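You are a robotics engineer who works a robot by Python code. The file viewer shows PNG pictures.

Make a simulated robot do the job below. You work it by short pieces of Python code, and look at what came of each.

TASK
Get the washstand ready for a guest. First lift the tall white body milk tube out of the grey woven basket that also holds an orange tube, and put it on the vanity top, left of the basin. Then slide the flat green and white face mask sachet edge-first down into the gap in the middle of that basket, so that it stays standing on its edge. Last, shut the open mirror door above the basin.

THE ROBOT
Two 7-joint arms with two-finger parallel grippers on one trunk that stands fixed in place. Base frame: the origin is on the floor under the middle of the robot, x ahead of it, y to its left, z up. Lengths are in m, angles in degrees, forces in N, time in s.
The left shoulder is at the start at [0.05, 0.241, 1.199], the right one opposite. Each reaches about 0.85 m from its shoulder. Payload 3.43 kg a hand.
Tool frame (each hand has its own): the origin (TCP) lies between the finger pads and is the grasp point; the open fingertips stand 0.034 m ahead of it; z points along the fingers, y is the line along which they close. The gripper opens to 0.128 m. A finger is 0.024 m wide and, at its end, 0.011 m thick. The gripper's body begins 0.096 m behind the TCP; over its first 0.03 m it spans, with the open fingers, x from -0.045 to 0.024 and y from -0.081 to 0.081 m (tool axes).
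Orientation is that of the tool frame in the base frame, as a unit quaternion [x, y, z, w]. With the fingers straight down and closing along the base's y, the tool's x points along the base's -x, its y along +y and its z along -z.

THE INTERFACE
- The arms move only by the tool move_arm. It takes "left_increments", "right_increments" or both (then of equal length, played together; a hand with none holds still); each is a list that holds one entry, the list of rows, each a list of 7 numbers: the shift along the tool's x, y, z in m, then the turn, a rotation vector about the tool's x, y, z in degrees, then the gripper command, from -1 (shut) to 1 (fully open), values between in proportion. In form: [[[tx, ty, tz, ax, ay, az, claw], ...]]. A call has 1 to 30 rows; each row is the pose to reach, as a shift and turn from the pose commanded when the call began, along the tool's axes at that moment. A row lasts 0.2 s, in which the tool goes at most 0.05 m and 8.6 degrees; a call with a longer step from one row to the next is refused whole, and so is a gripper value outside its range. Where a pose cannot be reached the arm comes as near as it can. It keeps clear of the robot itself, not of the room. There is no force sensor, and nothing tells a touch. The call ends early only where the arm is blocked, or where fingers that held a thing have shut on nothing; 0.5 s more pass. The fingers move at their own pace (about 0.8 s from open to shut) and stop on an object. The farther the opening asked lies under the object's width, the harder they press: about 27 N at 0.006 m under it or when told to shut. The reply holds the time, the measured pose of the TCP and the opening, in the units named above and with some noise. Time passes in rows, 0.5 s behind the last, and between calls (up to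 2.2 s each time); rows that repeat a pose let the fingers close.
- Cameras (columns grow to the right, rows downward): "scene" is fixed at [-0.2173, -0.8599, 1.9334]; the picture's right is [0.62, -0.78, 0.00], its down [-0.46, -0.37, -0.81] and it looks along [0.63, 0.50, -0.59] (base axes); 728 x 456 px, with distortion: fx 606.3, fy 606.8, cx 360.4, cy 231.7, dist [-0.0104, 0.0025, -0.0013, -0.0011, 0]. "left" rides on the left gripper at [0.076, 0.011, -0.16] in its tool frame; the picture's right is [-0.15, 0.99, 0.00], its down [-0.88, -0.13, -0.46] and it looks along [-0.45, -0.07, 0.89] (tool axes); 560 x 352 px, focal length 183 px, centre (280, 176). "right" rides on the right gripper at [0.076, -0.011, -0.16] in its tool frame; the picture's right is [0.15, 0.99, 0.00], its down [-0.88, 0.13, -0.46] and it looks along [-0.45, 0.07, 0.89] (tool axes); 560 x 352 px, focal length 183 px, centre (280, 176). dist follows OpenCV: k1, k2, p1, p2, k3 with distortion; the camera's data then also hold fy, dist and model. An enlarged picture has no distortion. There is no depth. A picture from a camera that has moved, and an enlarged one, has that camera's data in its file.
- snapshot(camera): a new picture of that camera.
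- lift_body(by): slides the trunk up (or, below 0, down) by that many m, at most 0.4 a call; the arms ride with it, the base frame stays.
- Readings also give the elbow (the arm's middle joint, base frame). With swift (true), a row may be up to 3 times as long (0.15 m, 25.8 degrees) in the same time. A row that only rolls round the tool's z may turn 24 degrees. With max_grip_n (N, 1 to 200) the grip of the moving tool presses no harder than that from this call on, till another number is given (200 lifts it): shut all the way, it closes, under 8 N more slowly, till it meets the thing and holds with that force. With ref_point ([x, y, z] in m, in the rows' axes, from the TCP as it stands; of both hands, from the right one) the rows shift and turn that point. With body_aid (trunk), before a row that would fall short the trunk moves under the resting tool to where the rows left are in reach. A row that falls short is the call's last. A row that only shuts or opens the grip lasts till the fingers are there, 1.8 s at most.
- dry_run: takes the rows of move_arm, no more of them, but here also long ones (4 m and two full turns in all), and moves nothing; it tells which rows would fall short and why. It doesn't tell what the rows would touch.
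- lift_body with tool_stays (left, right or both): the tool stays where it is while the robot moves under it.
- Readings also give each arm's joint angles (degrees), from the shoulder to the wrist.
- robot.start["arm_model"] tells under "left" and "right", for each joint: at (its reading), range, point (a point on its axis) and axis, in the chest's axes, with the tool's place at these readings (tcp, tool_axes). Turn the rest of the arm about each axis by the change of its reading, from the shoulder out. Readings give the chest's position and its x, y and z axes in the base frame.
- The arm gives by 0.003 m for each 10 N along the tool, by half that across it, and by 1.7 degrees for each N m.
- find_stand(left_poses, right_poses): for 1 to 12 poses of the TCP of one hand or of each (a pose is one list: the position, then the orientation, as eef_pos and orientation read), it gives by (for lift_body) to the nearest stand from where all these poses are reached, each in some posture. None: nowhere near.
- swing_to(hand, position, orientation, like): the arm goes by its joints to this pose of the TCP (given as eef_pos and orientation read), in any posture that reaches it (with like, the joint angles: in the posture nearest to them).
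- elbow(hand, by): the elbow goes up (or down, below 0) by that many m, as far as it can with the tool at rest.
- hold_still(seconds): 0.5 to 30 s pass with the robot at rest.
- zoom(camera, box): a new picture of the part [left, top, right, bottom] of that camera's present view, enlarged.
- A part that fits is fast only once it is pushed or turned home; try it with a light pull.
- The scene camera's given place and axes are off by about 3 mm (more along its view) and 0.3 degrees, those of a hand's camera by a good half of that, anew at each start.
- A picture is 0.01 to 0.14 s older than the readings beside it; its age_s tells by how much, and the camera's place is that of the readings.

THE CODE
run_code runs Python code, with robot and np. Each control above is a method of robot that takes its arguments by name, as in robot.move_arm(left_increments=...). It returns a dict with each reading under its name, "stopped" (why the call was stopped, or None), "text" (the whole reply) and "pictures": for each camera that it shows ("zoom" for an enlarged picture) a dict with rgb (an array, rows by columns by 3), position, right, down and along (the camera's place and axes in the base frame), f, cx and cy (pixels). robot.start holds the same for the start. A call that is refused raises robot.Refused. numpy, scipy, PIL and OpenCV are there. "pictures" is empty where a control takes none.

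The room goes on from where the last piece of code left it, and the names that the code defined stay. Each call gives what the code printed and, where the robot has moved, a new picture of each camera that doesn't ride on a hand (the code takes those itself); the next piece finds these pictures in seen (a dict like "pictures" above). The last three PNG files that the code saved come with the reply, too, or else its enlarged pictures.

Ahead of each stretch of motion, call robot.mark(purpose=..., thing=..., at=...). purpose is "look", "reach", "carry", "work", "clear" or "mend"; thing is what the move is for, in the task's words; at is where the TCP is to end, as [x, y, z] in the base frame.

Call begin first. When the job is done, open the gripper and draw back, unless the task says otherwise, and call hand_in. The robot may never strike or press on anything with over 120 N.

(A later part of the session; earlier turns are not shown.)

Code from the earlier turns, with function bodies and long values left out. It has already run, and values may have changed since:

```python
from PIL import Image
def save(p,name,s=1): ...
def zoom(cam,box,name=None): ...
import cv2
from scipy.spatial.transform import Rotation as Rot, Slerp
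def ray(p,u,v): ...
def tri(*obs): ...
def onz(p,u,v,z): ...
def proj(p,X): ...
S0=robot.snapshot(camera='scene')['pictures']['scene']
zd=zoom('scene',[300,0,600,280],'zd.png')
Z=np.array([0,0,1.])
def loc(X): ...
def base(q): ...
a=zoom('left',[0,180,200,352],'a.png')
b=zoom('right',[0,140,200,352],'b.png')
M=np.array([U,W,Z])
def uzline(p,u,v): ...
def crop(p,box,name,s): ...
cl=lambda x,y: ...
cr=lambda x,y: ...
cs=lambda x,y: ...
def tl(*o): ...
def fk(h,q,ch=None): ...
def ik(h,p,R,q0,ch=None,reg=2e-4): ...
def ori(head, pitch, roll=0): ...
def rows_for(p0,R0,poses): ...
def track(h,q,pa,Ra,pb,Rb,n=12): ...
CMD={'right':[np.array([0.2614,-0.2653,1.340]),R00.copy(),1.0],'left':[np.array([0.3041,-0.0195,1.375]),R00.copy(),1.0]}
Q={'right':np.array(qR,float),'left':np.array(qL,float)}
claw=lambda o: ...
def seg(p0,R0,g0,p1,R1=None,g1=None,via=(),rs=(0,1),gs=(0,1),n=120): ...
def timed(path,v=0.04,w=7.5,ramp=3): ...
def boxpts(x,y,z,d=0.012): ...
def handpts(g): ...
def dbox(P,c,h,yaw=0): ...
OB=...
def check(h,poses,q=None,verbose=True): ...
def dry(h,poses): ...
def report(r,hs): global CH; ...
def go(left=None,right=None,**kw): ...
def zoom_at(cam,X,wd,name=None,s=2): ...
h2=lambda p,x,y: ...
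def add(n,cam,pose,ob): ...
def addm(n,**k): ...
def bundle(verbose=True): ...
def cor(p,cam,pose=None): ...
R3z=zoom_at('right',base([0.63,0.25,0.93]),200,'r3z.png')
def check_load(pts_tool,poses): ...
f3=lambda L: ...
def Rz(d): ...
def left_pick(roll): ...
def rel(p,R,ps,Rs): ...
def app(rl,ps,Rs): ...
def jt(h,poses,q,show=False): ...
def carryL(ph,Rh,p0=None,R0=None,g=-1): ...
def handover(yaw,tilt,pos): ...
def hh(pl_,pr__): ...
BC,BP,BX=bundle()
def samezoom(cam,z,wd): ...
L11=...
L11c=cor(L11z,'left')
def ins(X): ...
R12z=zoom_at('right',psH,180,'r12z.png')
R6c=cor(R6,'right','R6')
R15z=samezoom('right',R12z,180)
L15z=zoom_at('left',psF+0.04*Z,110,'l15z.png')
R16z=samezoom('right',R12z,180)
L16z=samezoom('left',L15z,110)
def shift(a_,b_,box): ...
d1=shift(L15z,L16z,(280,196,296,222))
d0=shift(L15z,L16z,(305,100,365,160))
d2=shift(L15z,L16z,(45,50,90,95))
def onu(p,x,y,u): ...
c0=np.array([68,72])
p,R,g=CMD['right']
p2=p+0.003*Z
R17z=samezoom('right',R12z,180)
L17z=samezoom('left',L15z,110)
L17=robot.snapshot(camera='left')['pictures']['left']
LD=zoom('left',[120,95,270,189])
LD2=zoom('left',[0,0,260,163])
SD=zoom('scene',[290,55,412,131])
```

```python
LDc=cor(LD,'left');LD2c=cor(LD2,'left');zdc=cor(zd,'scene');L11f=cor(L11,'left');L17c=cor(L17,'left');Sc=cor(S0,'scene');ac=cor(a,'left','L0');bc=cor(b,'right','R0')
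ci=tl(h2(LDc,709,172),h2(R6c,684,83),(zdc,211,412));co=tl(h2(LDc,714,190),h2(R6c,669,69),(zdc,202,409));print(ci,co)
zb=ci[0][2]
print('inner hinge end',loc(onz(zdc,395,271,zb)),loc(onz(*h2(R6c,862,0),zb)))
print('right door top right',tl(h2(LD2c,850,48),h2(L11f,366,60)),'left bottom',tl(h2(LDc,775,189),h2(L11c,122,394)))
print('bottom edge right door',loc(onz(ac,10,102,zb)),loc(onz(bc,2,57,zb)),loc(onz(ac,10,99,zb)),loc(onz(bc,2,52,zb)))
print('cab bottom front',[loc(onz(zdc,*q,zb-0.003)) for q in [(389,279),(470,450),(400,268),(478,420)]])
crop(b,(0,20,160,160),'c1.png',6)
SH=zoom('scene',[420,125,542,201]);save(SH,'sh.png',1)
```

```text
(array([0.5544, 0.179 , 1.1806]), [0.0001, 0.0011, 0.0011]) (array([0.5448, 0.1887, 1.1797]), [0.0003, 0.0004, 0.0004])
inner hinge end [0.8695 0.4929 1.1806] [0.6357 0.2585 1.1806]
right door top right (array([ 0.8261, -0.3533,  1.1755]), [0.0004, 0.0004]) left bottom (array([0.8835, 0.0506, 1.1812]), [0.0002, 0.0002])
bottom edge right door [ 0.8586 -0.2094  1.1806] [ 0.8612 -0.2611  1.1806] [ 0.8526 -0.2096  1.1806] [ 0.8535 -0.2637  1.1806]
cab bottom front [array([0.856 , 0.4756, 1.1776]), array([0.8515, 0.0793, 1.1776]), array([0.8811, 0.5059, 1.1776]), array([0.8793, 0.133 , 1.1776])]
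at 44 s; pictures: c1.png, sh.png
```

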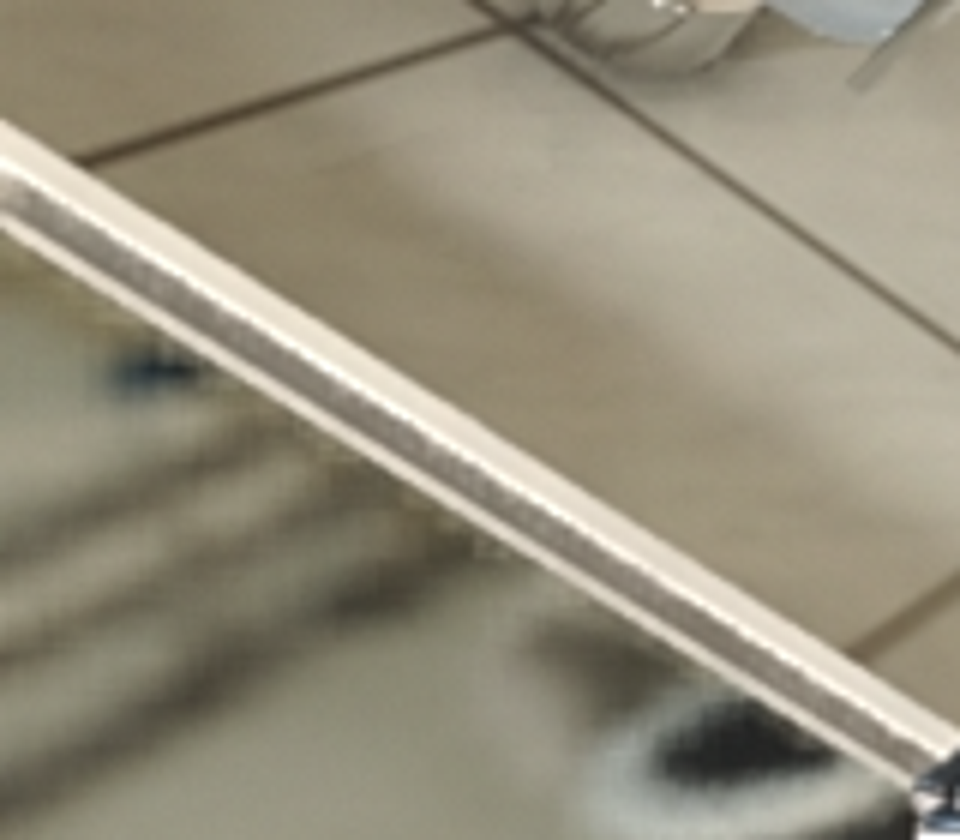

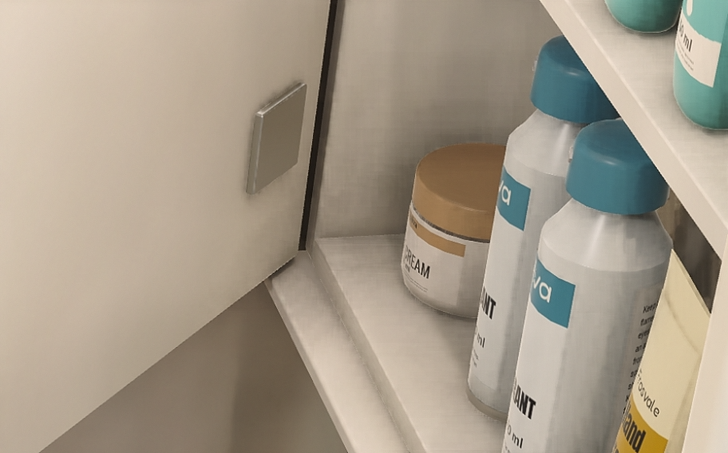

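```python
OB['door']=([0.707,0.341,1.53],[0.2225,0.007,0.35],44.9)
Hn=np.array([0.859,0.503,0]);gD=claw(0.012)
def tip_pts(g):
    o=(g+1)*0.032+0.011
    return np.array([[x,y,0.034] for x in (-.012,.012) for y in (-o,o)])
def door_pose(thd,R,zc,r_=0.40,gap=0.0):
    t=np.radians(thd);c=base(Hn+r_*np.array([-np.sin(t),-np.cos(t),0]))+zc*Z;n=base([-np.cos(t),np.sin(t),0])
    T=tip_pts(gD)@R.T;i=np.argmin(T@n)
    return c+gap*n-T[i]
def door_plan(h0,h1,pit,roll,zc,gap=0.02,end=4):
    p,R,g=CMD['right'];Ra=ori(h0,pit,roll);pa=door_pose(45.1,Ra,zc,gap=gap)
    p1=p-0.06*R[:,2]
    pm=base([0.475,0.135,zc-0.03])
    A_=seg(p,R,g,p1,n=20)
    B_=seg(p1,R,g,pa,Ra,gD,via=[p1-0.12*R[:,2],base([0.50,0.06,zc-0.07]),pa+base([-0.14,-0.04,0.0])],rs=(0.05,0.95),gs=(0.2,0.6))
    C_=seg(pa,Ra,gD,door_pose(45.1,Ra,zc),n=10)
    for t in np.linspace(45.1,end,60):
        Rb=ori(h1+(h0-h1)*t/45.1,pit,roll);C_.append((door_pose(t,Rb,zc),Rb,gD))
    return A_,B_,C_
res=[]
for h0,h1,pit,roll,zc in [(15,15,35,180,1.23),(25,20,35,180,1.23),(25,20,20,180,1.23),(25,20,35,135,1.23),(25,20,35,225,1.23),(20,20,45,120,1.23),(20,20,45,90,1.23),(25,20,0,180,1.23)]:
    A_,B_,C_=door_plan(h0,h1,pit,roll,zc);T1=timed(A_+B_,v=0.035);T2=timed(C_,v=0.025)
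    qs=jt('right',T1+T2,Q['right']);print((h0,h1,pit,roll,zc),len(T1),qs[len(T1)].round(0),qs[-1].round(0),'step',np.abs(np.diff(qs,axis=0)).max().round(0),'sum',np.abs(np.diff(qs,axis=0)).sum().round(0))
    check('right',T1[2:]);print('   ',dry('right',T1[1::2]+T1[-1:]+T2[1::2]+T2[-1:])[:150],min(hh(CMD['left'],x) for x in T1[-6:]))
```

```text
(15, 15, 35, 180, 1.23) 18 [ -61.  147.   90.  108. -118.  107.   94.] [ -65.  121.   86.   84. -123.   76.   55.] step 78.0 sum 999.0
right 16 rows {'door': (0.02, 15), 'bR': (0.027, 0), 'bB': (0.085, 0), 'orange': (0.053, 0), 'pump': (0.044, 0)} q [ -61.  147.   90.  108. -118.  107.   94.] 0.021
    right hand would fall short: row 8, 9, 10 (row 8: joint 2 at its end (1 is at the shoulder); short by 0.01 m and 2.0 degrees; another posture of the a 0.0839
(25, 20, 35, 180, 1.23) 18 [ -34.  147.   60.  114. -103.   79.   95.] [ -39.  124.   49.   85. -107.   59.   55.] step 79.0 sum 888.0
right 16 rows {'door': (0.02, 15), 'bR': (0.025, 0), 'bB': (0.084, 0), 'orange': (0.053, 0), 'pump': (0.043, 0)} q [ -34.  147.   60.  114. -103.   79.   95.] 0.0
    every row is in reach 0.0951
(25, 20, 20, 180, 1.23) 18 [-41. 146.  61. 124.  55. -88. -72.] [ -41.  116.   48.   99.   45.  -55. -105.] step 21.0 sum 792.0
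right 16 rows {'door': (0.02, 15), 'bR': (0.026, 0), 'bB': (0.084, 0), 'orange': (0.053, 0), 'pump': (0.043, 0)} q [-41. 146.  61. 124.  55. -88. -72.] 0.0
    right hand would fall short: row 6, 7 (row 6: joint 2, 4 at its end (1 is at the shoulder); short by 0.031 m and 7.0 degrees; another posture of the a 0.065
(25, 20, 35, 135, 1.23) 18 [ -36.  147.   62.  112. -103.   80.   48.] [ -39.  120.   51.   87. -109.   60.    9.] step 37.0 sum 804.0
right 16 rows {'door': (0.02, 15), 'bR': (0.026, 0), 'bB': (0.084, 0), 'orange': (0.053, 0), 'pump': (0.043, 0)} q [ -36.  147.   62.  112. -103.   80.   48.] 0.0
    every row is in reach 0.1038
(25, 20, 35, 225, 1.23) 20 [-36. 147.  62. 110.  78. -80. -43.] [-39. 119.  51.  88.  71. -60. -82.] step 39.0 sum 825.0
right 18 rows {'door': (0.02, 17), 'bR': (0.028, 0), 'bB': (0.085, 0), 'orange': (0.054, 0), 'pump': (0.046, 0)} q [-36. 147.  62. 110.  78. -80. -43.] 0.0
    every row is in reach 0.1391
(20, 20, 45, 120, 1.23) 18 [-47. 147.  77. 101. -99.  93.  27.] [ -53.  127.   72.   71. -103.   74.  -19.] step 28.0 sum 787.0
right 16 rows {'door': (0.02, 15), 'bR': (0.026, 0), 'bB': (0.084, 0), 'orange': (0.053, 0), 'pump': (0.043, 0)} q [-47. 147.  77. 101. -99.  93.  27.] 0.0
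    every row is in reach 0.1125
(20, 20, 45, 90, 1.23) 18 [-42. 147.  70. 103. -95.  89.  -1.] [-48. 126.  63.  74. -99.  71. -47.] step 21.0 sum 728.0
right 16 rows {'door': (0.016, 15), 'bR': (0.025, 0), 'bB': (0.084, 0), 'orange': (0.053, 0), 'pump': (0.043, 0)} q [-42. 147.  70. 103. -95.  89.  -1.] 0.0
    every row is in reach 0.1231
(25, 20, 0, 180, 1.23) 18 [ -56.  145.   65.  130.   25. -104.  -69.] [-51. 111.  51. 105.   8. -56. -83.] step 30.0 sum 868.0
right 16 rows {'door': (0.02, 15), 'bR': (0.028, 0), 'bB': (0.085, 0), 'orange': (0.053, 0), 'pump': (0.045, 0)} q [ -56.  145.   65.  130.   25. -104.  -69.] 0.0
    right hand would fall short: row 5, 6, 7, 8, 9, 10, 11 (row 5: joint 4 at its end (1 is at the shoulder); short by 0.008 m and 2.0 degrees; another po 0.0503
at 44 s; pictures: scene
```

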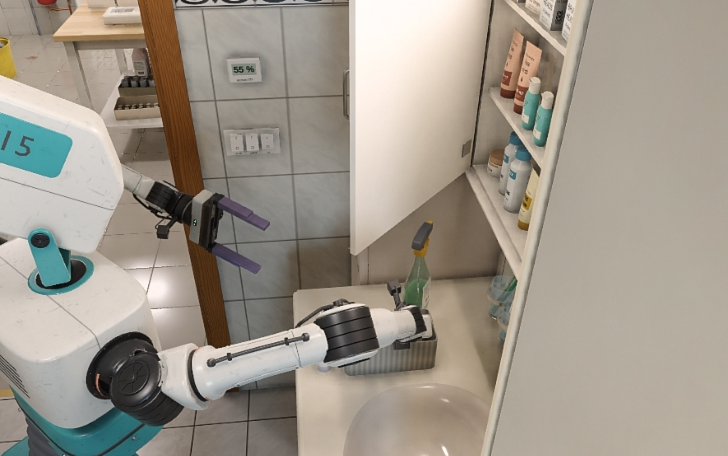

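```python
def door_plan(h0,h1,pit0,pit1,roll0,roll1,zc=1.22,gap=0.018,end=4,r_=0.41,rs=(0.05,0.95)):
    p,R,g=CMD['right'];Ra=ori(h0,pit0,roll0);Re=ori(h1,pit1,roll1);pa=door_pose(45.1,Ra,zc,r_,gap)
    p1=p-0.06*R[:,2]
    A_=seg(p,R,g,p1,n=20)
    B_=seg(p1,R,g,pa,Ra,gD,via=[p1-0.11*R[:,2],base([0.50,0.08,zc-0.07]),pa+base([-0.085,-0.035,0.0])],rs=rs,gs=(0.2,0.6))
    C_=seg(pa,Ra,gD,door_pose(45.1,Ra,zc,r_),n=10);sl=Slerp([0,45.1],Rot.from_matrix([Re,Ra]));cl_=9
    for t in np.linspace(45.1,end,60):
        Rb=sl(t).as_matrix();C_.append((door_pose(t,Rb,zc,r_),Rb,gD))
    HP=handpts(gD);HP=HP[HP[:,2]<-0.05]
    for t in np.linspace(45.1,0,6):
        Rb=sl(t).as_matrix();P=(HP@Rb.T+door_pose(t,Rb,zc,r_))@M.T;tt=np.radians(t)
        c=Hn+0.2225*np.array([-np.sin(tt),-np.cos(tt),0])+0.007*np.array([np.cos(tt),-np.sin(tt),0])+[0,0,1.53]
        cl_=min(cl_,dbox(P,c,[0.2225,0.007,0.35],90-t).min())
    return A_,B_,C_,cl_,sl
for prm in [(20,20,45,45,90,90),(25,20,55,45,90,90),(20,15,60,45,90,90),(25,20,55,45,70,80),(15,15,65,50,75,75),(30,25,55,45,100,100),(25,20,55,45,120,120)]:
    A_,B_,C_,cl_,sl=door_plan(*prm);T1=timed(A_+B_,v=0.03);T2=timed(C_,v=0.025)
    qs=jt('right',T1+T2,Q['right']);print(prm,len(T1),qs[len(T1)].round(0),qs[-1].round(0),'step',np.abs(np.diff(qs,axis=0)).max().round(0),'sum',np.abs(np.diff(qs,axis=0)).sum().round(0),'clear',round(cl_,3))
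    check('right',T1[2:]);print('   ',dry('right',T1[1::2]+T1[-1:]+T2[1::2]+T2[-1:])[:150],min(hh(CMD['left'],x) for x in T1[-6:]))
```

```text
(20, 20, 45, 45, 90, 90) 18 [-37. 147.  64. 107. -93.  85.   1.] [-44. 125.  57.  76. -97.  68. -46.] step 19.0 sum 693.0 clear 0.016
right 16 rows {'door': (0.018, 15), 'bR': (0.021, 0), 'bB': (0.083, 0), 'orange': (0.051, 0), 'pump': (0.038, 0)} q [-37. 147.  64. 107. -93.  85.   1.] 0.0
    every row is in reach 0.1224
(25, 20, 55, 45, 90, 90) 18 [-34. 147.  60.  99. -79.  80. -14.] [-40. 127.  50.  75. -93.  66. -48.] step 15.0 sum 614.0 clear -0.003
right 16 rows {'door': (-0.002, 15), 'bR': (0.021, 0), 'bB': (0.083, 0), 'orange': (0.051, 0), 'pump': (0.038, 0)} q [-34. 147.  60.  99. -79.  80. -14.] 0.0
    every row is in reach 0.148
(20, 15, 60, 45, 90, 90) 19 [-45. 147.  74.  91. -82.  93. -12.] [ -50.  126.   65.   74. -102.   74.  -43.] step 14.0 sum 649.0 clear -0.006
right 17 rows {'door': (-0.007, 16), 'bR': (0.019, 0), 'bF': (0.089, 0), 'bB': (0.082, 0), 'orange': (0.05, 0), 'pump': (0.035, 0)} q [-45. 147.  74.  91. -82.  93. -12.] 0.0001
    every row is in reach 0.1466
(25, 20, 55, 45, 70, 80) 19 [-41. 147.  68.  91. -83.  86. -38.] [-45. 124.  60.  76. -98.  70. -59.] step 13.0 sum 619.0 clear -0.003
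right 17 rows {'door': (0.009, 13), 'bR': (0.02, 0), 'bB': (0.083, 0), 'orange': (0.05, 0), 'pump': (0.036, 0)} q [-41. 147.  68.  91. -83.  86. -38.] 0.0
    every row is in reach 0.1608
(15, 15, 65, 50, 75, 75) 19 [-57. 147.  90.  86. -88. 106. -25.] [ -60.  127.   84.   67. -107.   85.  -64.] step 18.0 sum 678.0 clear -0.007
right 17 rows {'door': (0.001, 16), 'bR': (0.019, 0), 'bF': (0.089, 0), 'bB': (0.082, 0), 'orange': (0.05, 0), 'pump': (0.035, 0)} q [-57. 147.  90.  86. -88. 106. -25.] 0.0172
    right hand would fall short: row 9, 10 (row 9: joint 2 at its end (1 is at the shoulder); short by 0.005 m and 1.0 degrees; another posture of the arm 0.1515
(30, 25, 55, 45, 100, 100) 18 [-29. 147.  54. 100. -75.  74. -10.] [-37. 127.  45.  75. -87.  61. -45.] step 15.0 sum 605.0 clear -0.004
right 16 rows {'door': (-0.002, 15), 'bR': (0.021, 0), 'bB': (0.083, 0), 'orange': (0.051, 0), 'pump': (0.038, 0)} q [-29. 147.  54. 100. -75.  74. -10.] 0.0
    every row is in reach 0.1477
(25, 20, 55, 45, 120, 120) 19 [-38. 147.  65.  96. -81.  84.  15.] [-44. 127.  56.  72. -95.  68. -19.] step 19.0 sum 672.0 clear -0.005
right 17 rows {'door': (0.004, 16), 'bR': (0.019, 0), 'bF': (0.089, 0), 'bB': (0.082, 0), 'orange': (0.05, 0), 'pump': (0.036, 0)} q [-38. 147.  65.  96. -81.  84.  15.] 0.0
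    every row is in reach 0.1332
at 44 s; pictures: scene
```

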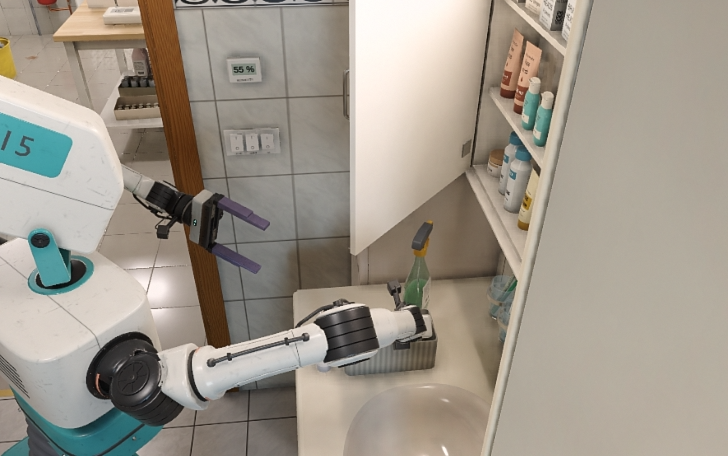

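```python
_hp=handpts
def handpts(g): return np.vstack([_hp(g),boxpts((-.065,-.02),(-.035,.035),(-.17,-.11))])
for prm in [(22,18,42,40,105,105),(22,18,40,38,90,90)]:
    A_,B_,C_,cl_,sl=door_plan(*prm);T1=timed(A_+B_,v=0.026,w=6);T2=timed(C_,v=0.025)
    qs=jt('right',T1+T2,Q['right']);print(prm,len(T1),qs[len(T1)].round(0),qs[-1].round(0),'step',np.abs(np.diff(qs,axis=0)).max().round(0),'sum',np.abs(np.diff(qs,axis=0)).sum().round(0),'clear',round(cl_,3))
    check('right',T1[2:]);print('   ',dry('right',T1[1::2]+T1[-1:]+T2[1::2]+T2[-1:])[:150],dry('right',T1),min(hh(CMD['left'],x) for x in T1[-6:]))
jt('right',T1,Q['right'],True);
print([round(float(dbox((handpts(g_)@R_.T+p_)@M.T,*OB['door']).min()),3) for p_,R_,g_ in T1])
```

```text
(22, 18, 42, 40, 105, 105) 21 [-36. 147.  62. 109. -95.  82.  17.] [ -41.  124.   52.   81. -103.   64.  -23.] step 22.0 sum 712.0 clear 0.022
right 19 rows {'door': (0.018, 18), 'bR': (0.016, 0), 'bL': (0.085, 0), 'bF': (0.089, 0), 'bB': (0.081, 0), 'orange': (0.048, 0), 'pump': (0.03, 0)} q [-36. 147.  62. 109. -95.  82.  17.] 0.0
    every row is in reach every row is in reach 0.1077
(22, 18, 40, 38, 90, 90) 21 [-34. 147.  60. 112. -97.  81.   5.] [ -39.  123.   48.   85. -105.   62.  -36.] step 20.0 sum 696.0 clear 0.027
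right 19 rows {'door': (0.018, 18), 'bR': (0.016, 0), 'bL': (0.085, 0), 'bF': (0.089, 0), 'bB': (0.081, 0), 'orange': (0.048, 0), 'pump': (0.03, 0)} q [-34. 147.  60. 112. -97.  81.   5.] 0.0
    every row is in reach every row is in reach 0.1168
[0.645  0.2159 0.9183] [-65. 136.  25.  80.  -3.  25. -76.] 0.0 [ 0.5054 -0.1306  1.2805]
[0.645  0.2068 0.9291] [-62. 135.  23.  82.  -4.  25. -76.] 0.0 [ 0.5029 -0.14    1.289 ]
[0.645  0.1932 0.9453] [-57. 134.  20.  84.  -5.  26. -75.] 0.0 [ 0.4983 -0.1539  1.3012]
[0.6448 0.1774 0.9643] [-52. 132.  17.  87.  -6.  28. -74.] 0.0 [ 0.4918 -0.1699  1.3145]
[0.6408 0.1628 0.9838] [-45. 131.  12.  90.  -7.  28. -73.] 0.0 [ 0.4824 -0.1843  1.3309]
[0.6327 0.1504 1.0035] [-38. 132.   7.  95.  -9.  27. -71.] 0.0001 [ 0.4687 -0.1942  1.353 ]
[0.6215 0.1405 1.0232] [-30. 135.   2. 101. -10.  25. -70.] 0.0001 [ 0.4515 -0.2002  1.377 ]
[0.6083 0.1329 1.0426] [-24. 138.  -2. 106. -11.  23. -68.] 0.0 [ 0.4308 -0.2021  1.4018]
[0.5935 0.1276 1.0617] [-18. 143.  -5. 111. -11.  21. -66.] 0.0 [ 0.4067 -0.1998  1.4263]
[0.5779 0.1248 1.0806] [-13. 147.  -6. 116. -17.  19. -59.] 0.0002 [ 0.3825 -0.1999  1.4455]
[0.5617 0.1242 1.0992] [ -9. 147.  -3. 120. -37.  20. -39.] 0.0005 [ 0.3675 -0.2137  1.4517]
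[0.5454 0.126  1.1177] [ -5. 147.   1. 123. -53.  24. -22.] 0.0003 [ 0.3553 -0.2241  1.4557]
[0.5294 0.1303 1.136 ] [ -3. 147.   7. 126. -64.  30. -10.] 0.0002 [ 0.347  -0.2301  1.4582]
[0.5141 0.1373 1.1542] [ -2. 147.  14. 127. -70.  37.  -2.] 0.0001 [ 0.3436 -0.2306  1.4599]
[0.5004 0.1472 1.1721] [ -4. 147.  22. 128. -75.  45.   4.] 0.0001 [ 0.3462 -0.2247  1.4606]
[0.4893 0.1605 1.1897] [ -8. 147.  32. 127. -79.  54.   8.] 0.0001 [ 0.3563 -0.211   1.4593]
[0.4833 0.1776 1.2063] [-15. 147.  43. 124. -83.  64.  10.] 0.0001 [ 0.375  -0.1887  1.4533]
[0.4866 0.1976 1.2201] [-24. 147.  53. 120. -89.  75.  10.] 0.0002 [ 0.4006 -0.1602  1.439 ]
[0.499  0.213  1.2269] [-31. 147.  59. 116. -95.  81.   7.] 0.0001 [ 0.4197 -0.1397  1.4236]
[0.5107 0.2207 1.2286] [-33. 147.  60. 114. -96.  81.   6.] 0.0 [ 0.4254 -0.1338  1.418 ]
[0.5171 0.2236 1.2288] [-34. 147.  60. 112. -97.  81.   5.] 0.0 [ 0.4269 -0.1324  1.4165]
[0.069, 0.066, 0.066, 0.065, 0.06, 0.052, 0.047, 0.048, 0.047, 0.044, 0.042, 0.053, 0.046, 0.038, 0.032, 0.027, 0.025, 0.023, 0.024, 0.021, 0.018]
at 44 s; pictures: scene
```

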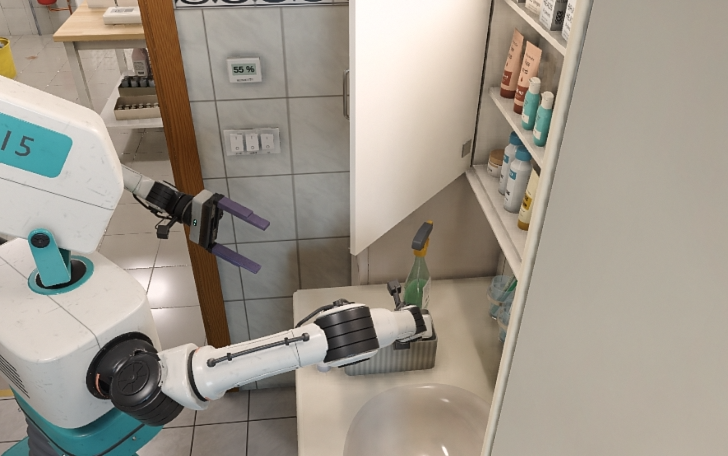

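```python
p,R,g=CMD['right'];p1=p-0.08*R[:,2]
r=go(right=timed(seg(p,R,g,p1),v=0.024,ramp=2))
R18z=samezoom('right',R12z,180);save(R18z,'r18z.png',2)
pa,Ra,_=B_[-1];zc=1.22
B_=seg(p1,R,g,pa,Ra,gD,via=[p1-0.09*R[:,2],base([0.495,0.075,zc-0.07]),pa+base([-0.095,-0.035,0.0])],rs=(0.02,0.95),gs=(0.2,0.6))
T1=timed(B_,v=0.026,w=6);check('right',T1);t=dry('right',T1);print(t)
if t.startswith('every') and not r['stopped']:
    robot.mark(purpose='reach',thing='open mirror door above the basin',at=[float(x) for x in pa])
    r=go(right=T1)
    LD3=zoom('left',[120,75,310,194]);save(LD3,'ld3.png',2)
    R19=robot.snapshot(camera='right')['pictures']['right'];save(R19,'r19.png',2)
```

```text
t 45.4 stopped None chest [0.0005, -0.0004, 1.1984]
right at [0.6456 0.1687 0.9754] cmd [0.645  0.169  0.9741] dR [-0.28  0.17  0.23] open 0.0241 q [-48.6 130.8  15.1  88.1  -7.1  28.8 -73.2] elbow [ 0.4895 -0.1797  1.32  ]
right 18 rows {'door': (0.018, 17), 'bR': (0.052, 0), 'orange': (0.065, 0), 'pump': (0.072, 0)} q [-34. 147.  60. 113. -97.  81.   5.] 0.0
every row is in reach
t 49.3 stopped None chest [0.0005, -0.0005, 1.1983]
right at [0.5192 0.2239 1.2295] cmd [0.5171 0.2236 1.2288] dR [ 0.03 -0.16 -0.03] open 0.0133 q [-38.  145.3  64.7 112.1 -99.   84.8   3.8] elbow [ 0.4445 -0.1294  1.4029]
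at 49 s; pictures: scene, r18z.png, ld3.png, r19.png
```

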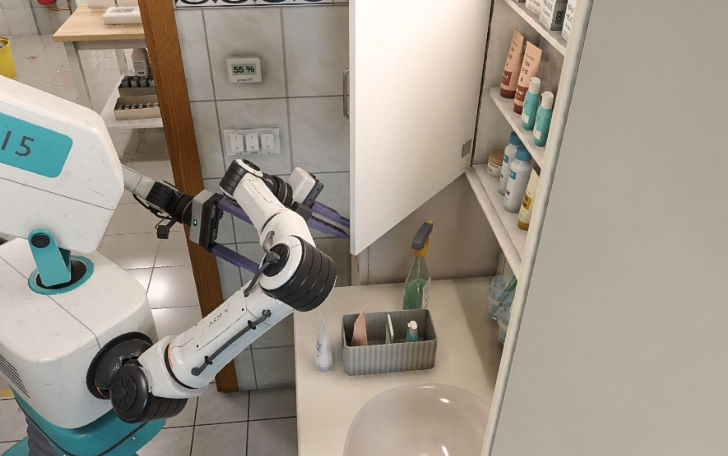

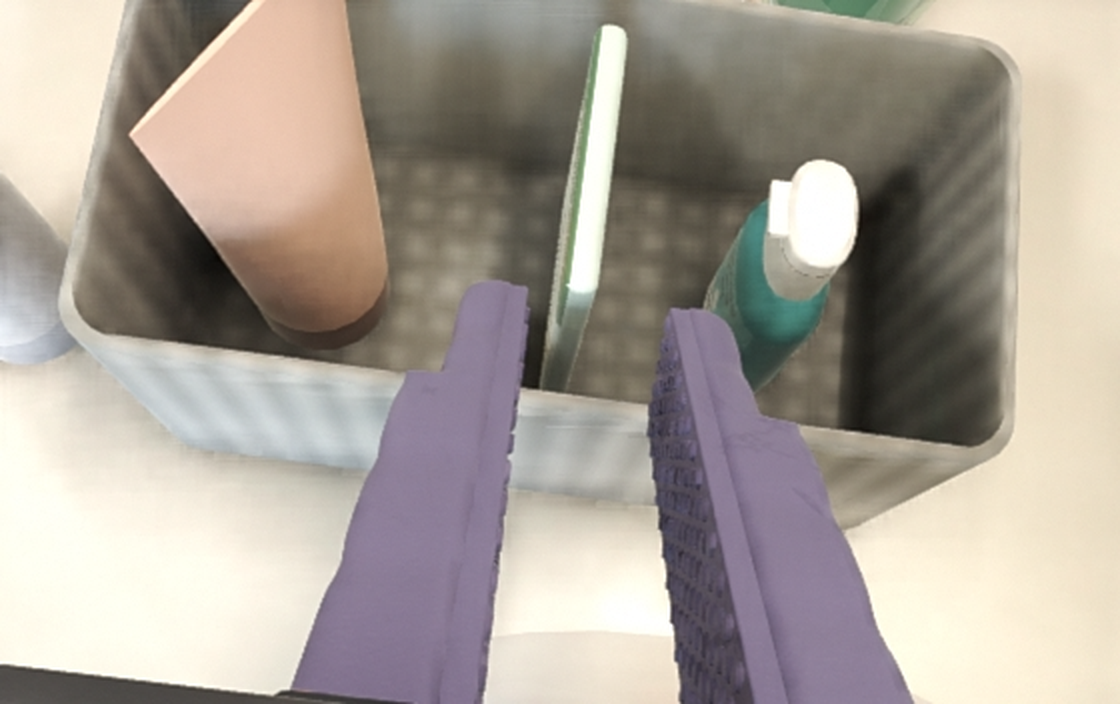

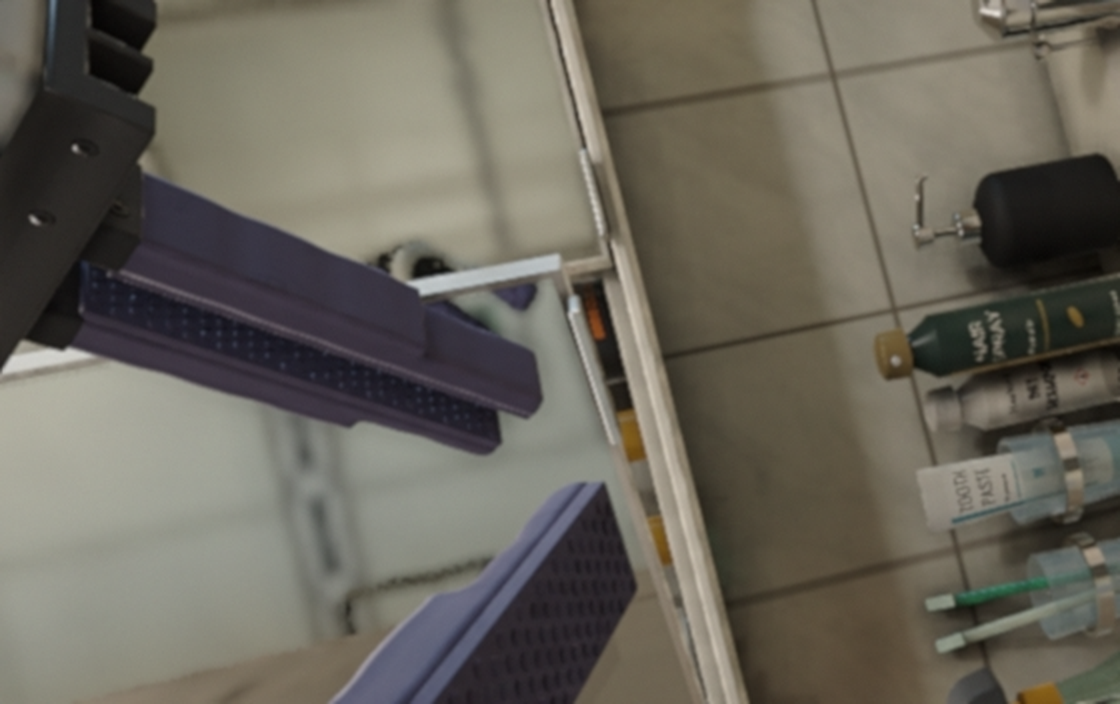

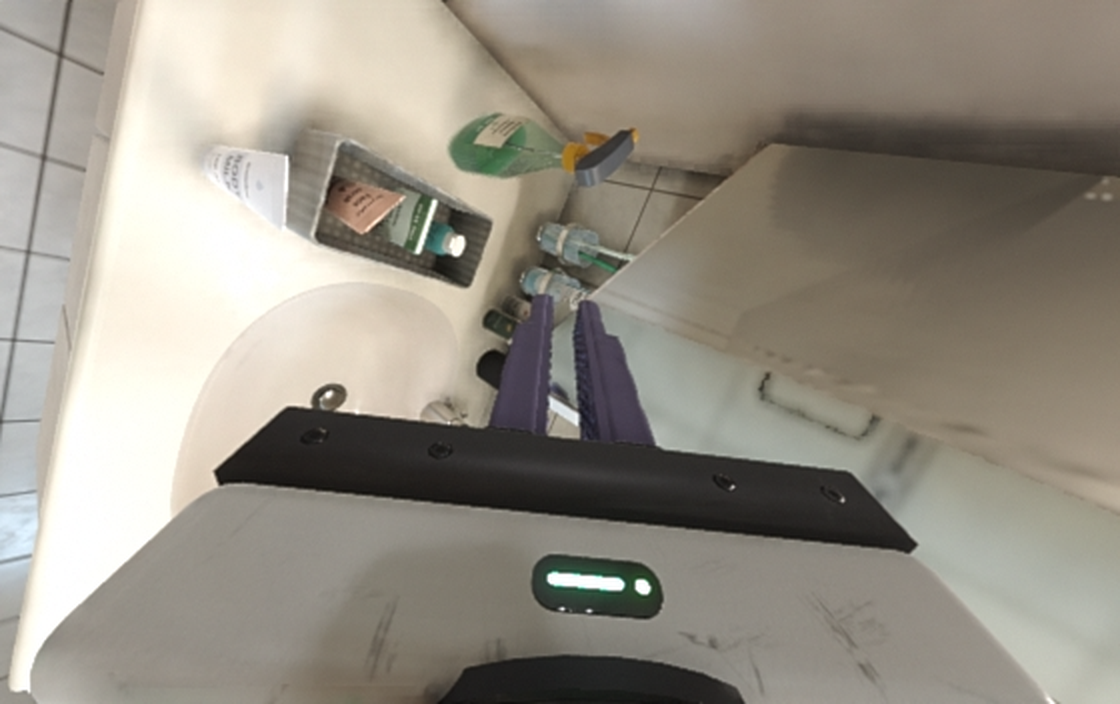

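```python
print('outer hinge corner',loc(onz(*h2(cor(R19,'right'),773,143),1.18)))
C_=seg(pa,Ra,gD,door_pose(45.1,Ra,zc,0.41),n=10)+[(door_pose(t,sl(t).as_matrix(),zc,0.41),sl(t).as_matrix(),gD) for t in np.linspace(45.1,2.5,60)]
T2=timed(C_,v=0.019,ramp=5);t=dry('right',T2);print(len(T2),t)
pend=door_pose(0,sl(0).as_matrix(),zc,0.41)
if t.startswith('every'):
    robot.mark(purpose='work',thing='open mirror door above the basin',at=[float(x) for x in pend])
    r=go(right=T2)
    LD4=zoom('left',[160,95,290,177]);save(LD4,'ld4.png',2)
    R20=robot.snapshot(camera='right')['pictures']['right'];save(R20,'r20.png',2)
    R20z=zoom('right',[205,125,355,219]);save(R20z,'r20z.png',2)
```

```text
outer hinge corner [0.8771 0.5176 1.18  ]
22 every row is in reach
t 53.9 stopped None chest [0.0, 0.0002, 1.1986]
right at [0.8016 0.0931 1.2276] cmd [0.802  0.0931 1.2276] dR [-0.13 -0.16  0.08] open 0.0133 q [ -42.3  122.4   52.8   82.6 -106.5   62.6  -37.4] elbow [ 0.4747 -0.2239  1.3215]
at 54 s; pictures: scene, ld4.png, r20.png, r20z.png
```

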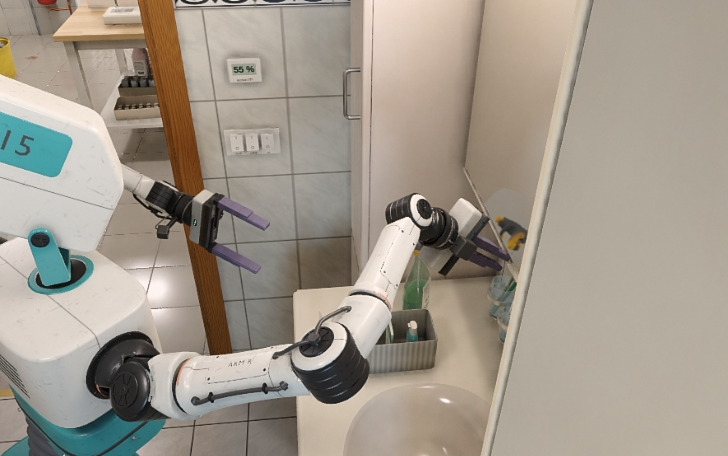

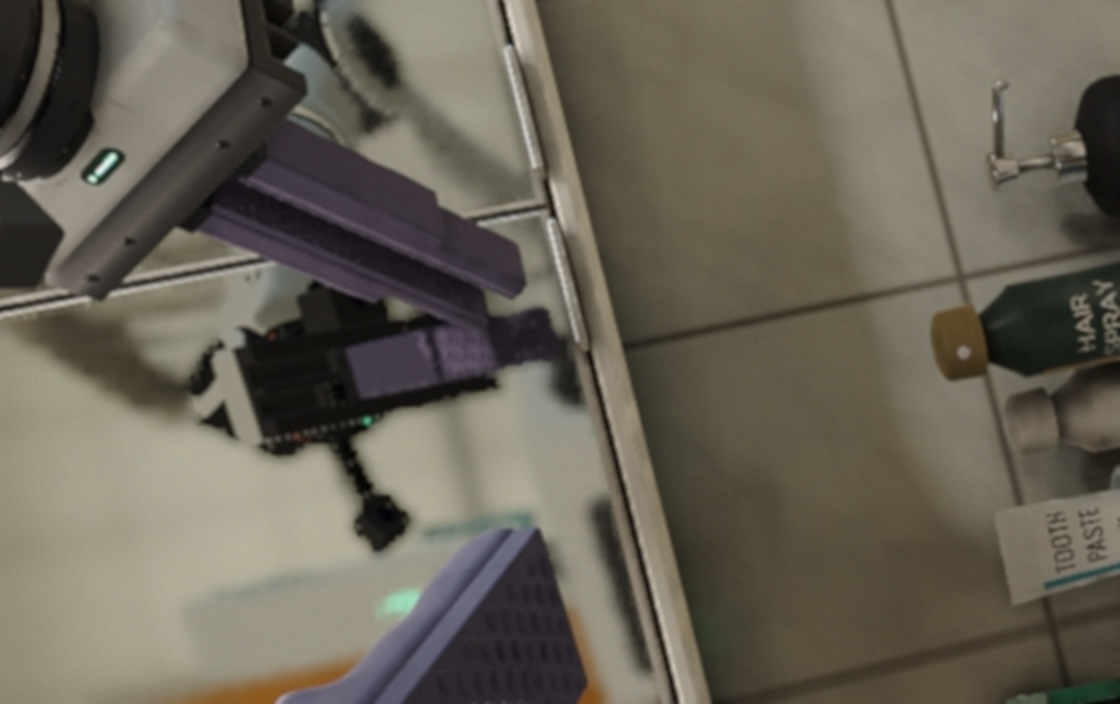

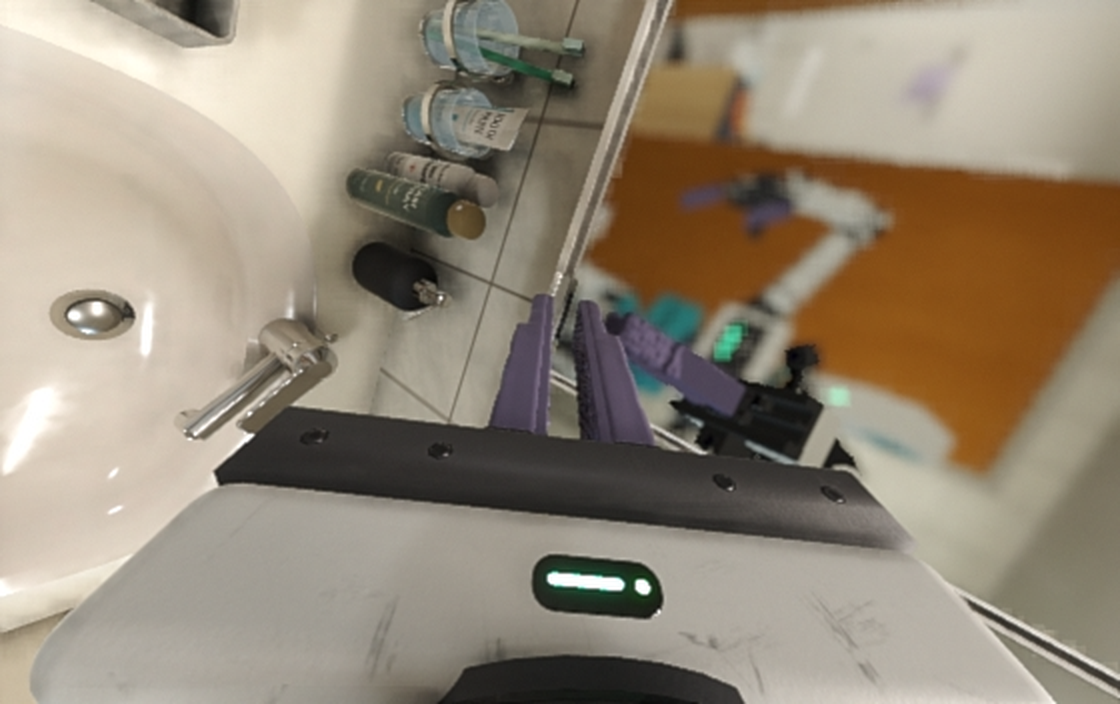

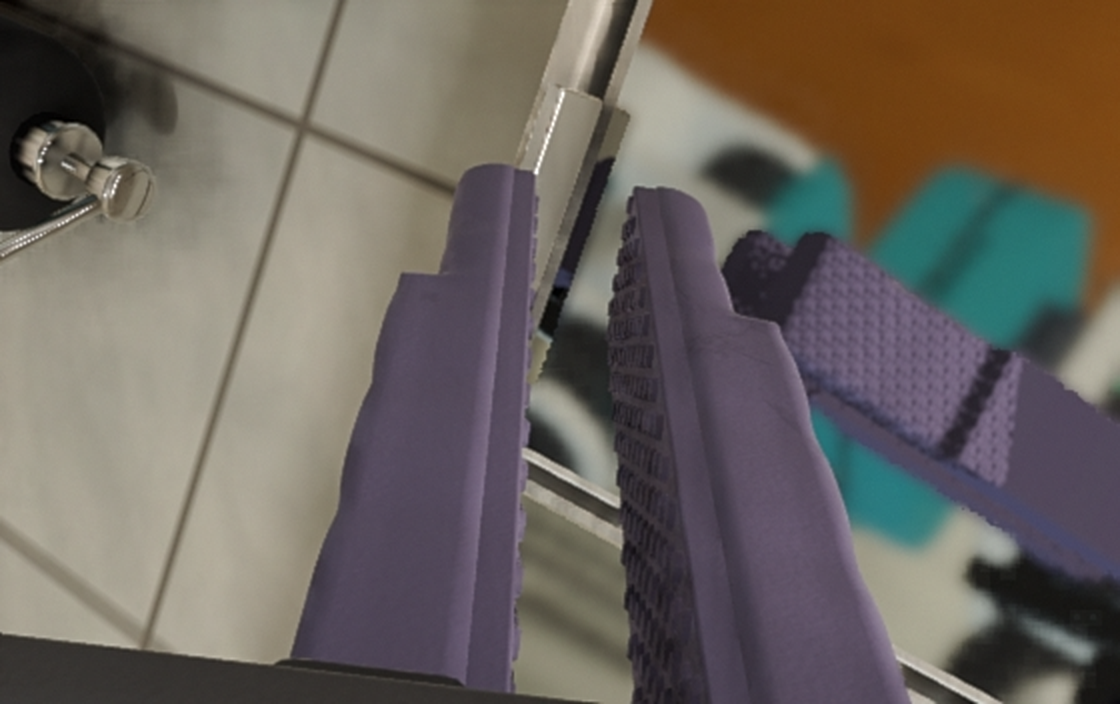

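```python
Ra1=zoom('right',[190,0,440,157]);save(Ra1,'ra1.png',2)
Ra2=zoom('right',[466,285,559,344]);
La1=zoom('left',[0,110,150,204]);
im=Image.new('RGB',(1120,352));im.paste(Image.fromarray(Ra2['rgb']),(0,0));im.paste(Image.fromarray(La1['rgb']),(560,0));im=im.resize((1680,528),Image.BICUBIC);im.save('c12.png')
Sa1=zoom('scene',[400,160,600,285]);save(Sa1,'sa1.png',2)
```

```text
at 54 s; pictures: ra1.png, c12.png, sa1.png
```

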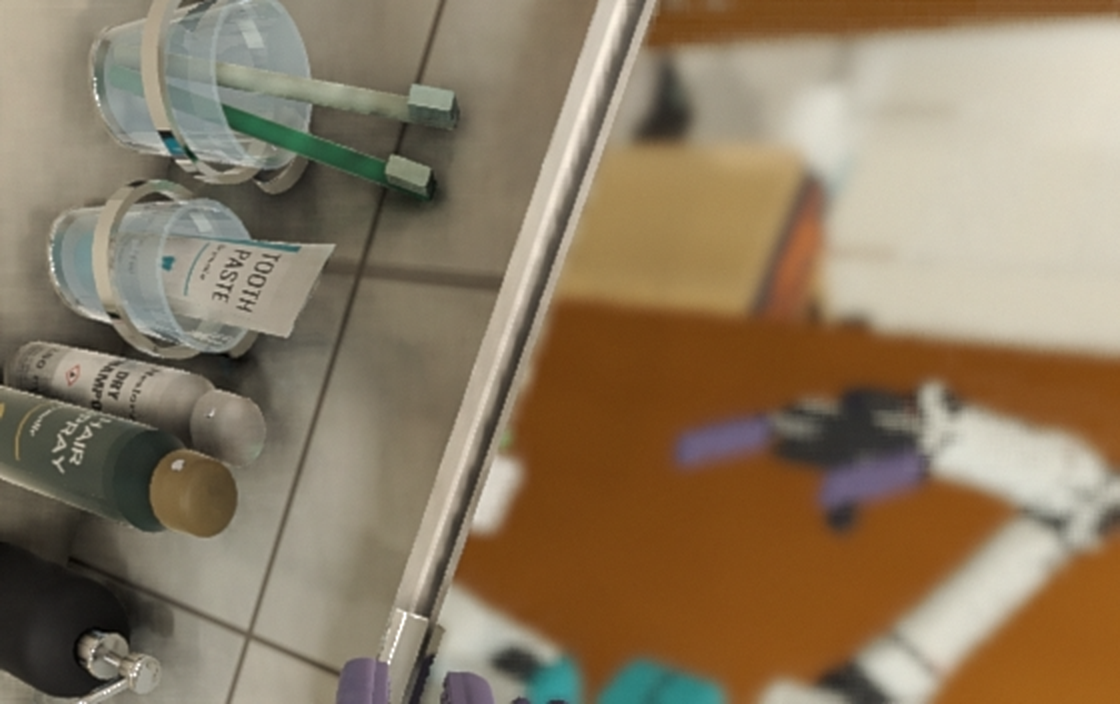

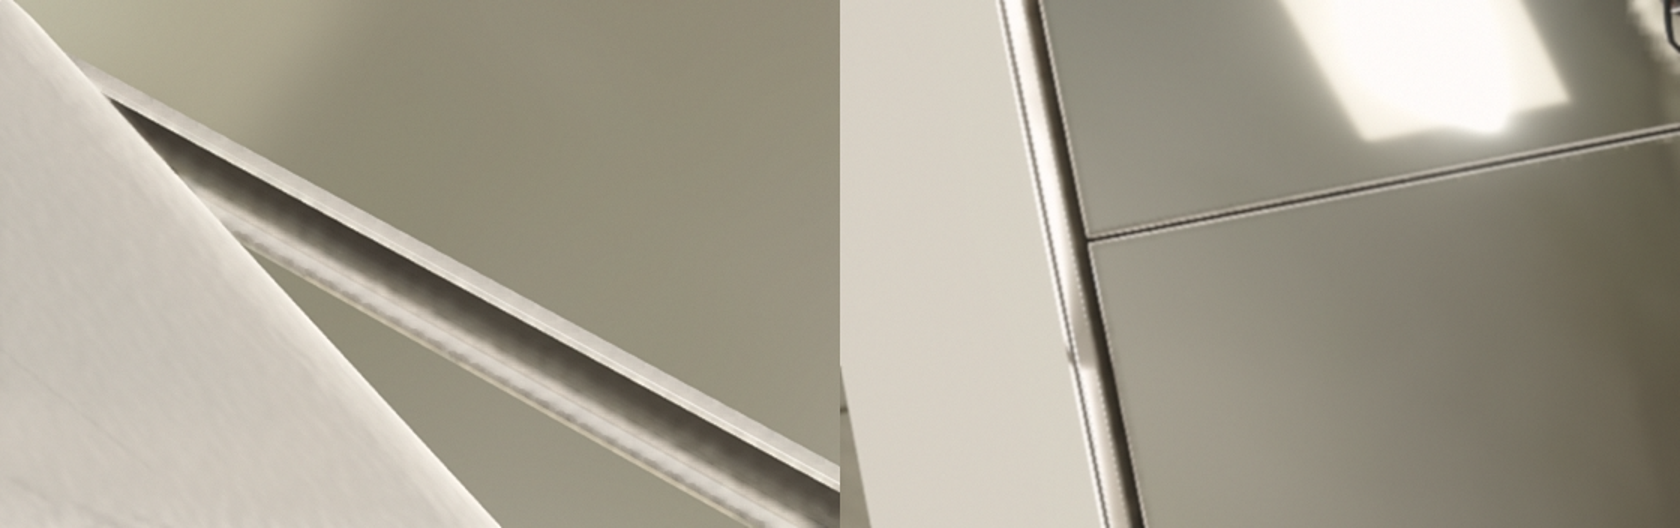

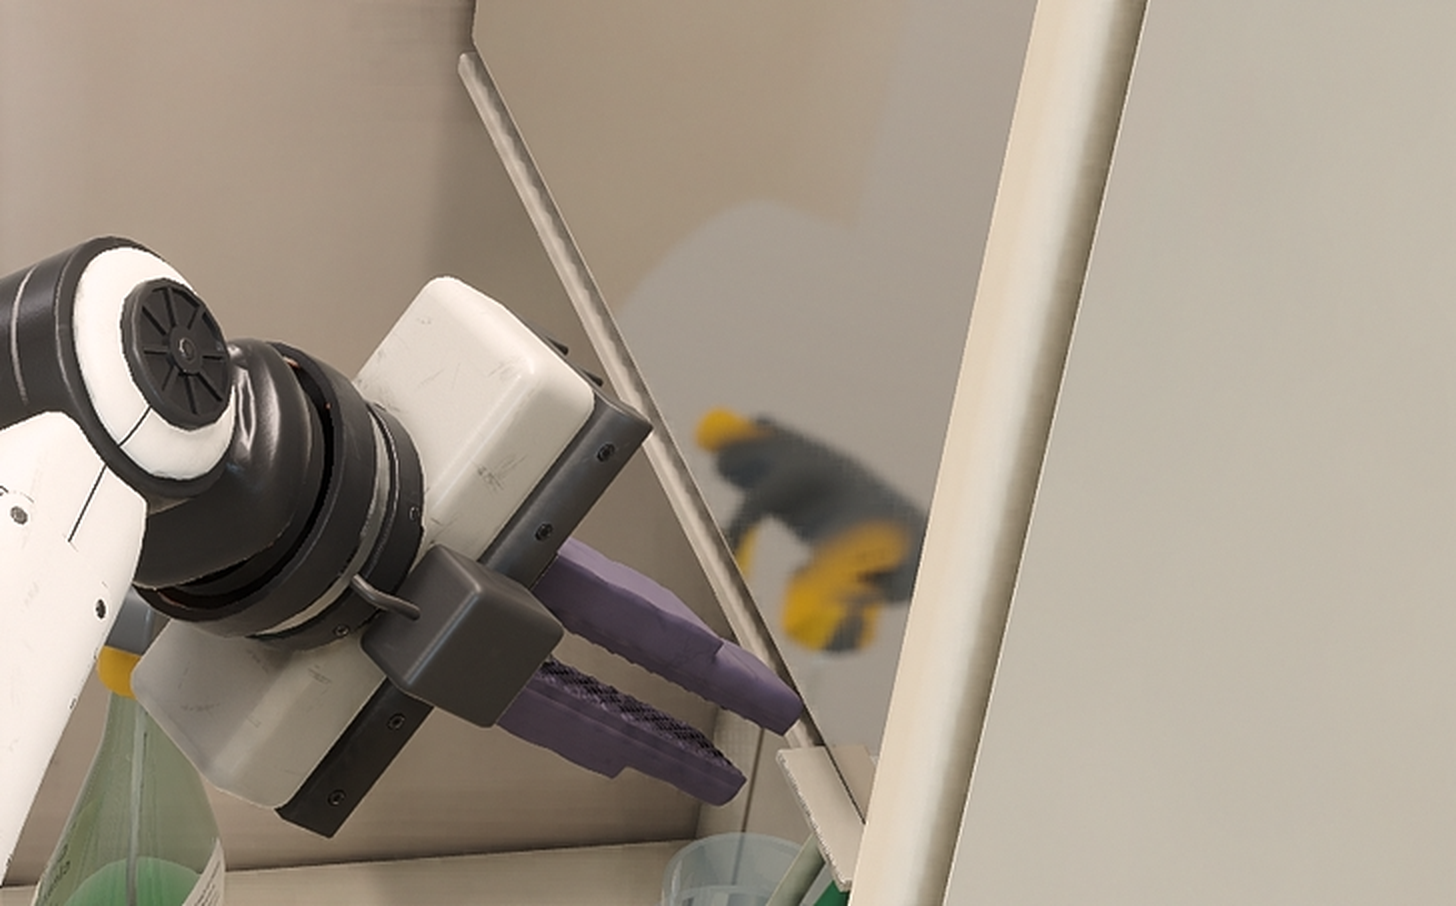

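```python
Rc_=cor(Ra1,'right')
d_=[loc(onz(*h2(Rc_,*q),1.18)) for q in [(657,2),(441,608)]];l_=[loc(onz(*h2(Rc_,*q),1.177)) for q in [(599,2),(394,606)]]
ang=lambda v:np.degrees(np.arctan2(v[0][0]-v[1][0],v[0][1]-v[1][1]))
print(d_,l_,ang(d_),ang(l_))
if abs(ang(d_)-ang(l_))<0.5:
    p,R,g=CMD['right'];pz=p+base([-0.15,-0.03,0.03])
    T3=timed(seg(p,R,g,pz,g1=1.0,gs=(0.25,0.95)),v=0.028);t=dry('right',T3);print(t)
    if t.startswith('every'):
        robot.mark(purpose='clear',thing='open mirror door above the basin',at=[float(x) for x in pz])
        r=go(right=T3)
        Lf=robot.snapshot(camera='left')['pictures']['left'];save(Lf,'lf.png',2)
        Rf_=robot.snapshot(camera='right')['pictures']['right'];save(Rf_,'rf.png',2)
        Lg=samezoom('left',L15z,110);save(Lg,'lg.png',2)
```

```text
[array([0.8698, 0.2948, 1.18  ]), array([0.8673, 0.1286, 1.18  ])] [array([0.8489, 0.2797, 1.177 ]), array([0.848 , 0.1245, 1.177 ])] 0.8617848789186583 0.33225272905907244
at 54 s; pictures: none, as the robot has not moved
```

```python
acc=[zoom('left',[0,124,93,182]) for i in range(4)];Lt=dict(acc[0]);Lt['rgb']=np.mean([x['rgb'] for x in acc],0).astype(np.uint8)
crop(Lt,(200,100,340,250),'c1.png',6)
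from scipy.ndimage import gaussian_filter1d
G=Lt['rgb'].astype(float).mean(2);Ltc=cor(Lt,'left');pts=[]
c0=(La1['cx'],La1['cy'],La1['f'])
conv=lambda x,y:(((x-840)/1.5-c0[0])/c0[2]*Lt['f']+Lt['cx'],(y/1.5-c0[1])/c0[2]*Lt['f']+Lt['cy'])
(xa,ya),(xb,yb),(xs,ys)=conv(1042,5),conv(1146,520),conv(1089,240)
for y in range(5,345,3):
    if abs(y-ys)<10: continue
    x0=int(xa+(xb-xa)*(y-ya)/(yb-ya));gr=gaussian_filter1d(G[y],1,order=1)[x0-6:x0+7];i=int(np.clip(np.argmax(gr),1,11))
    x=x0-6+i+0.5*(gr[i-1]-gr[i+1])/(gr[i-1]-2*gr[i]+gr[i+1]);pts.append((x+.5,y+.5))
pts=np.array(pts);up=pts[pts[:,1]<ys];dn=pts[pts[:,1]>ys]
ztop=np.mean([onu(Ltc,*q,0.862)[2] for q in up]);print(ztop)
for nm,S_ in (('right door',up),('left door',dn)):
    X=np.array([loc(onz(Ltc,*q,ztop)) for q in S_]);k_=np.polyfit(X[:,1]-0.055,X[:,0],1);print(nm,X[:,1].min(),X[:,1].max(),np.degrees(k_[0]),k_[1])
```

```text
1.7665700668800381
right door -0.0421 0.0491 0.09117773107542136 0.8620873333467155
left door 0.0611 0.1509 0.2109727372806093 0.8618820888007456
at 54 s; pictures: c1.png
```

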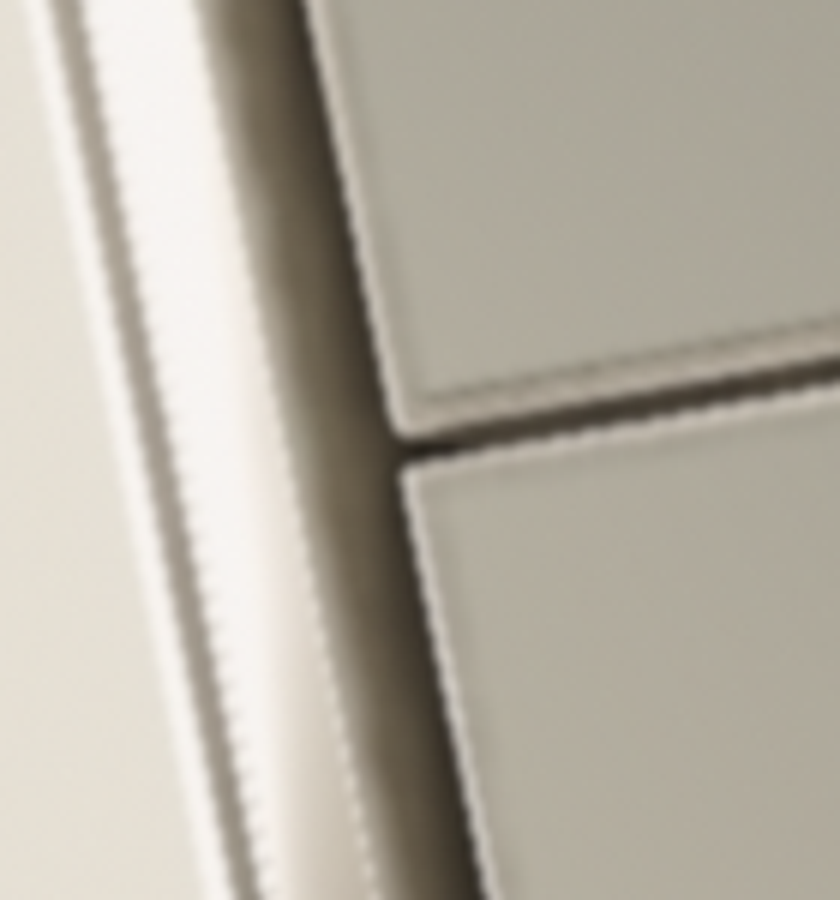

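```python
p,R,g=CMD['right'];pz=p+base([-0.15,-0.02,0.03])
T3=timed(seg(p,R,g,pz,g1=1.0,gs=(0.25,0.95)),v=0.028);t=dry('right',T3);print(t)
if t.startswith('every'):
    robot.mark(purpose='clear',thing='open mirror door above the basin',at=[float(x) for x in pz])
    r=go(right=T3)
    Lf=robot.snapshot(camera='left')['pictures']['left'];save(Lf,'lf.png',2)
    Rf_=robot.snapshot(camera='right')['pictures']['right'];save(Rf_,'rf.png',2)
    Lg=samezoom('left',L15z,110);Lh=zoom('left',[0,124,93,182])
    im=Image.new('RGB',(1120,352));im.paste(Image.fromarray(Lg['rgb']),(0,0));im.paste(Image.fromarray(Lh['rgb']),(560,0));im.save('c12.png')
```

```text
every row is in reach
t 56.0 stopped None chest [-0.0001, 0.0003, 1.1985]
right at [0.6519 0.0739 1.2568] cmd [0.652  0.0731 1.2576] dR [-0.13  0.11  0.1 ] open 0.1275 q [ -28.   114.8   56.7  113.1 -107.5   83.9  -22.4] elbow [ 0.4562 -0.2762  1.325 ]
at 56 s; pictures: scene, lf.png, rf.png, c12.png
```

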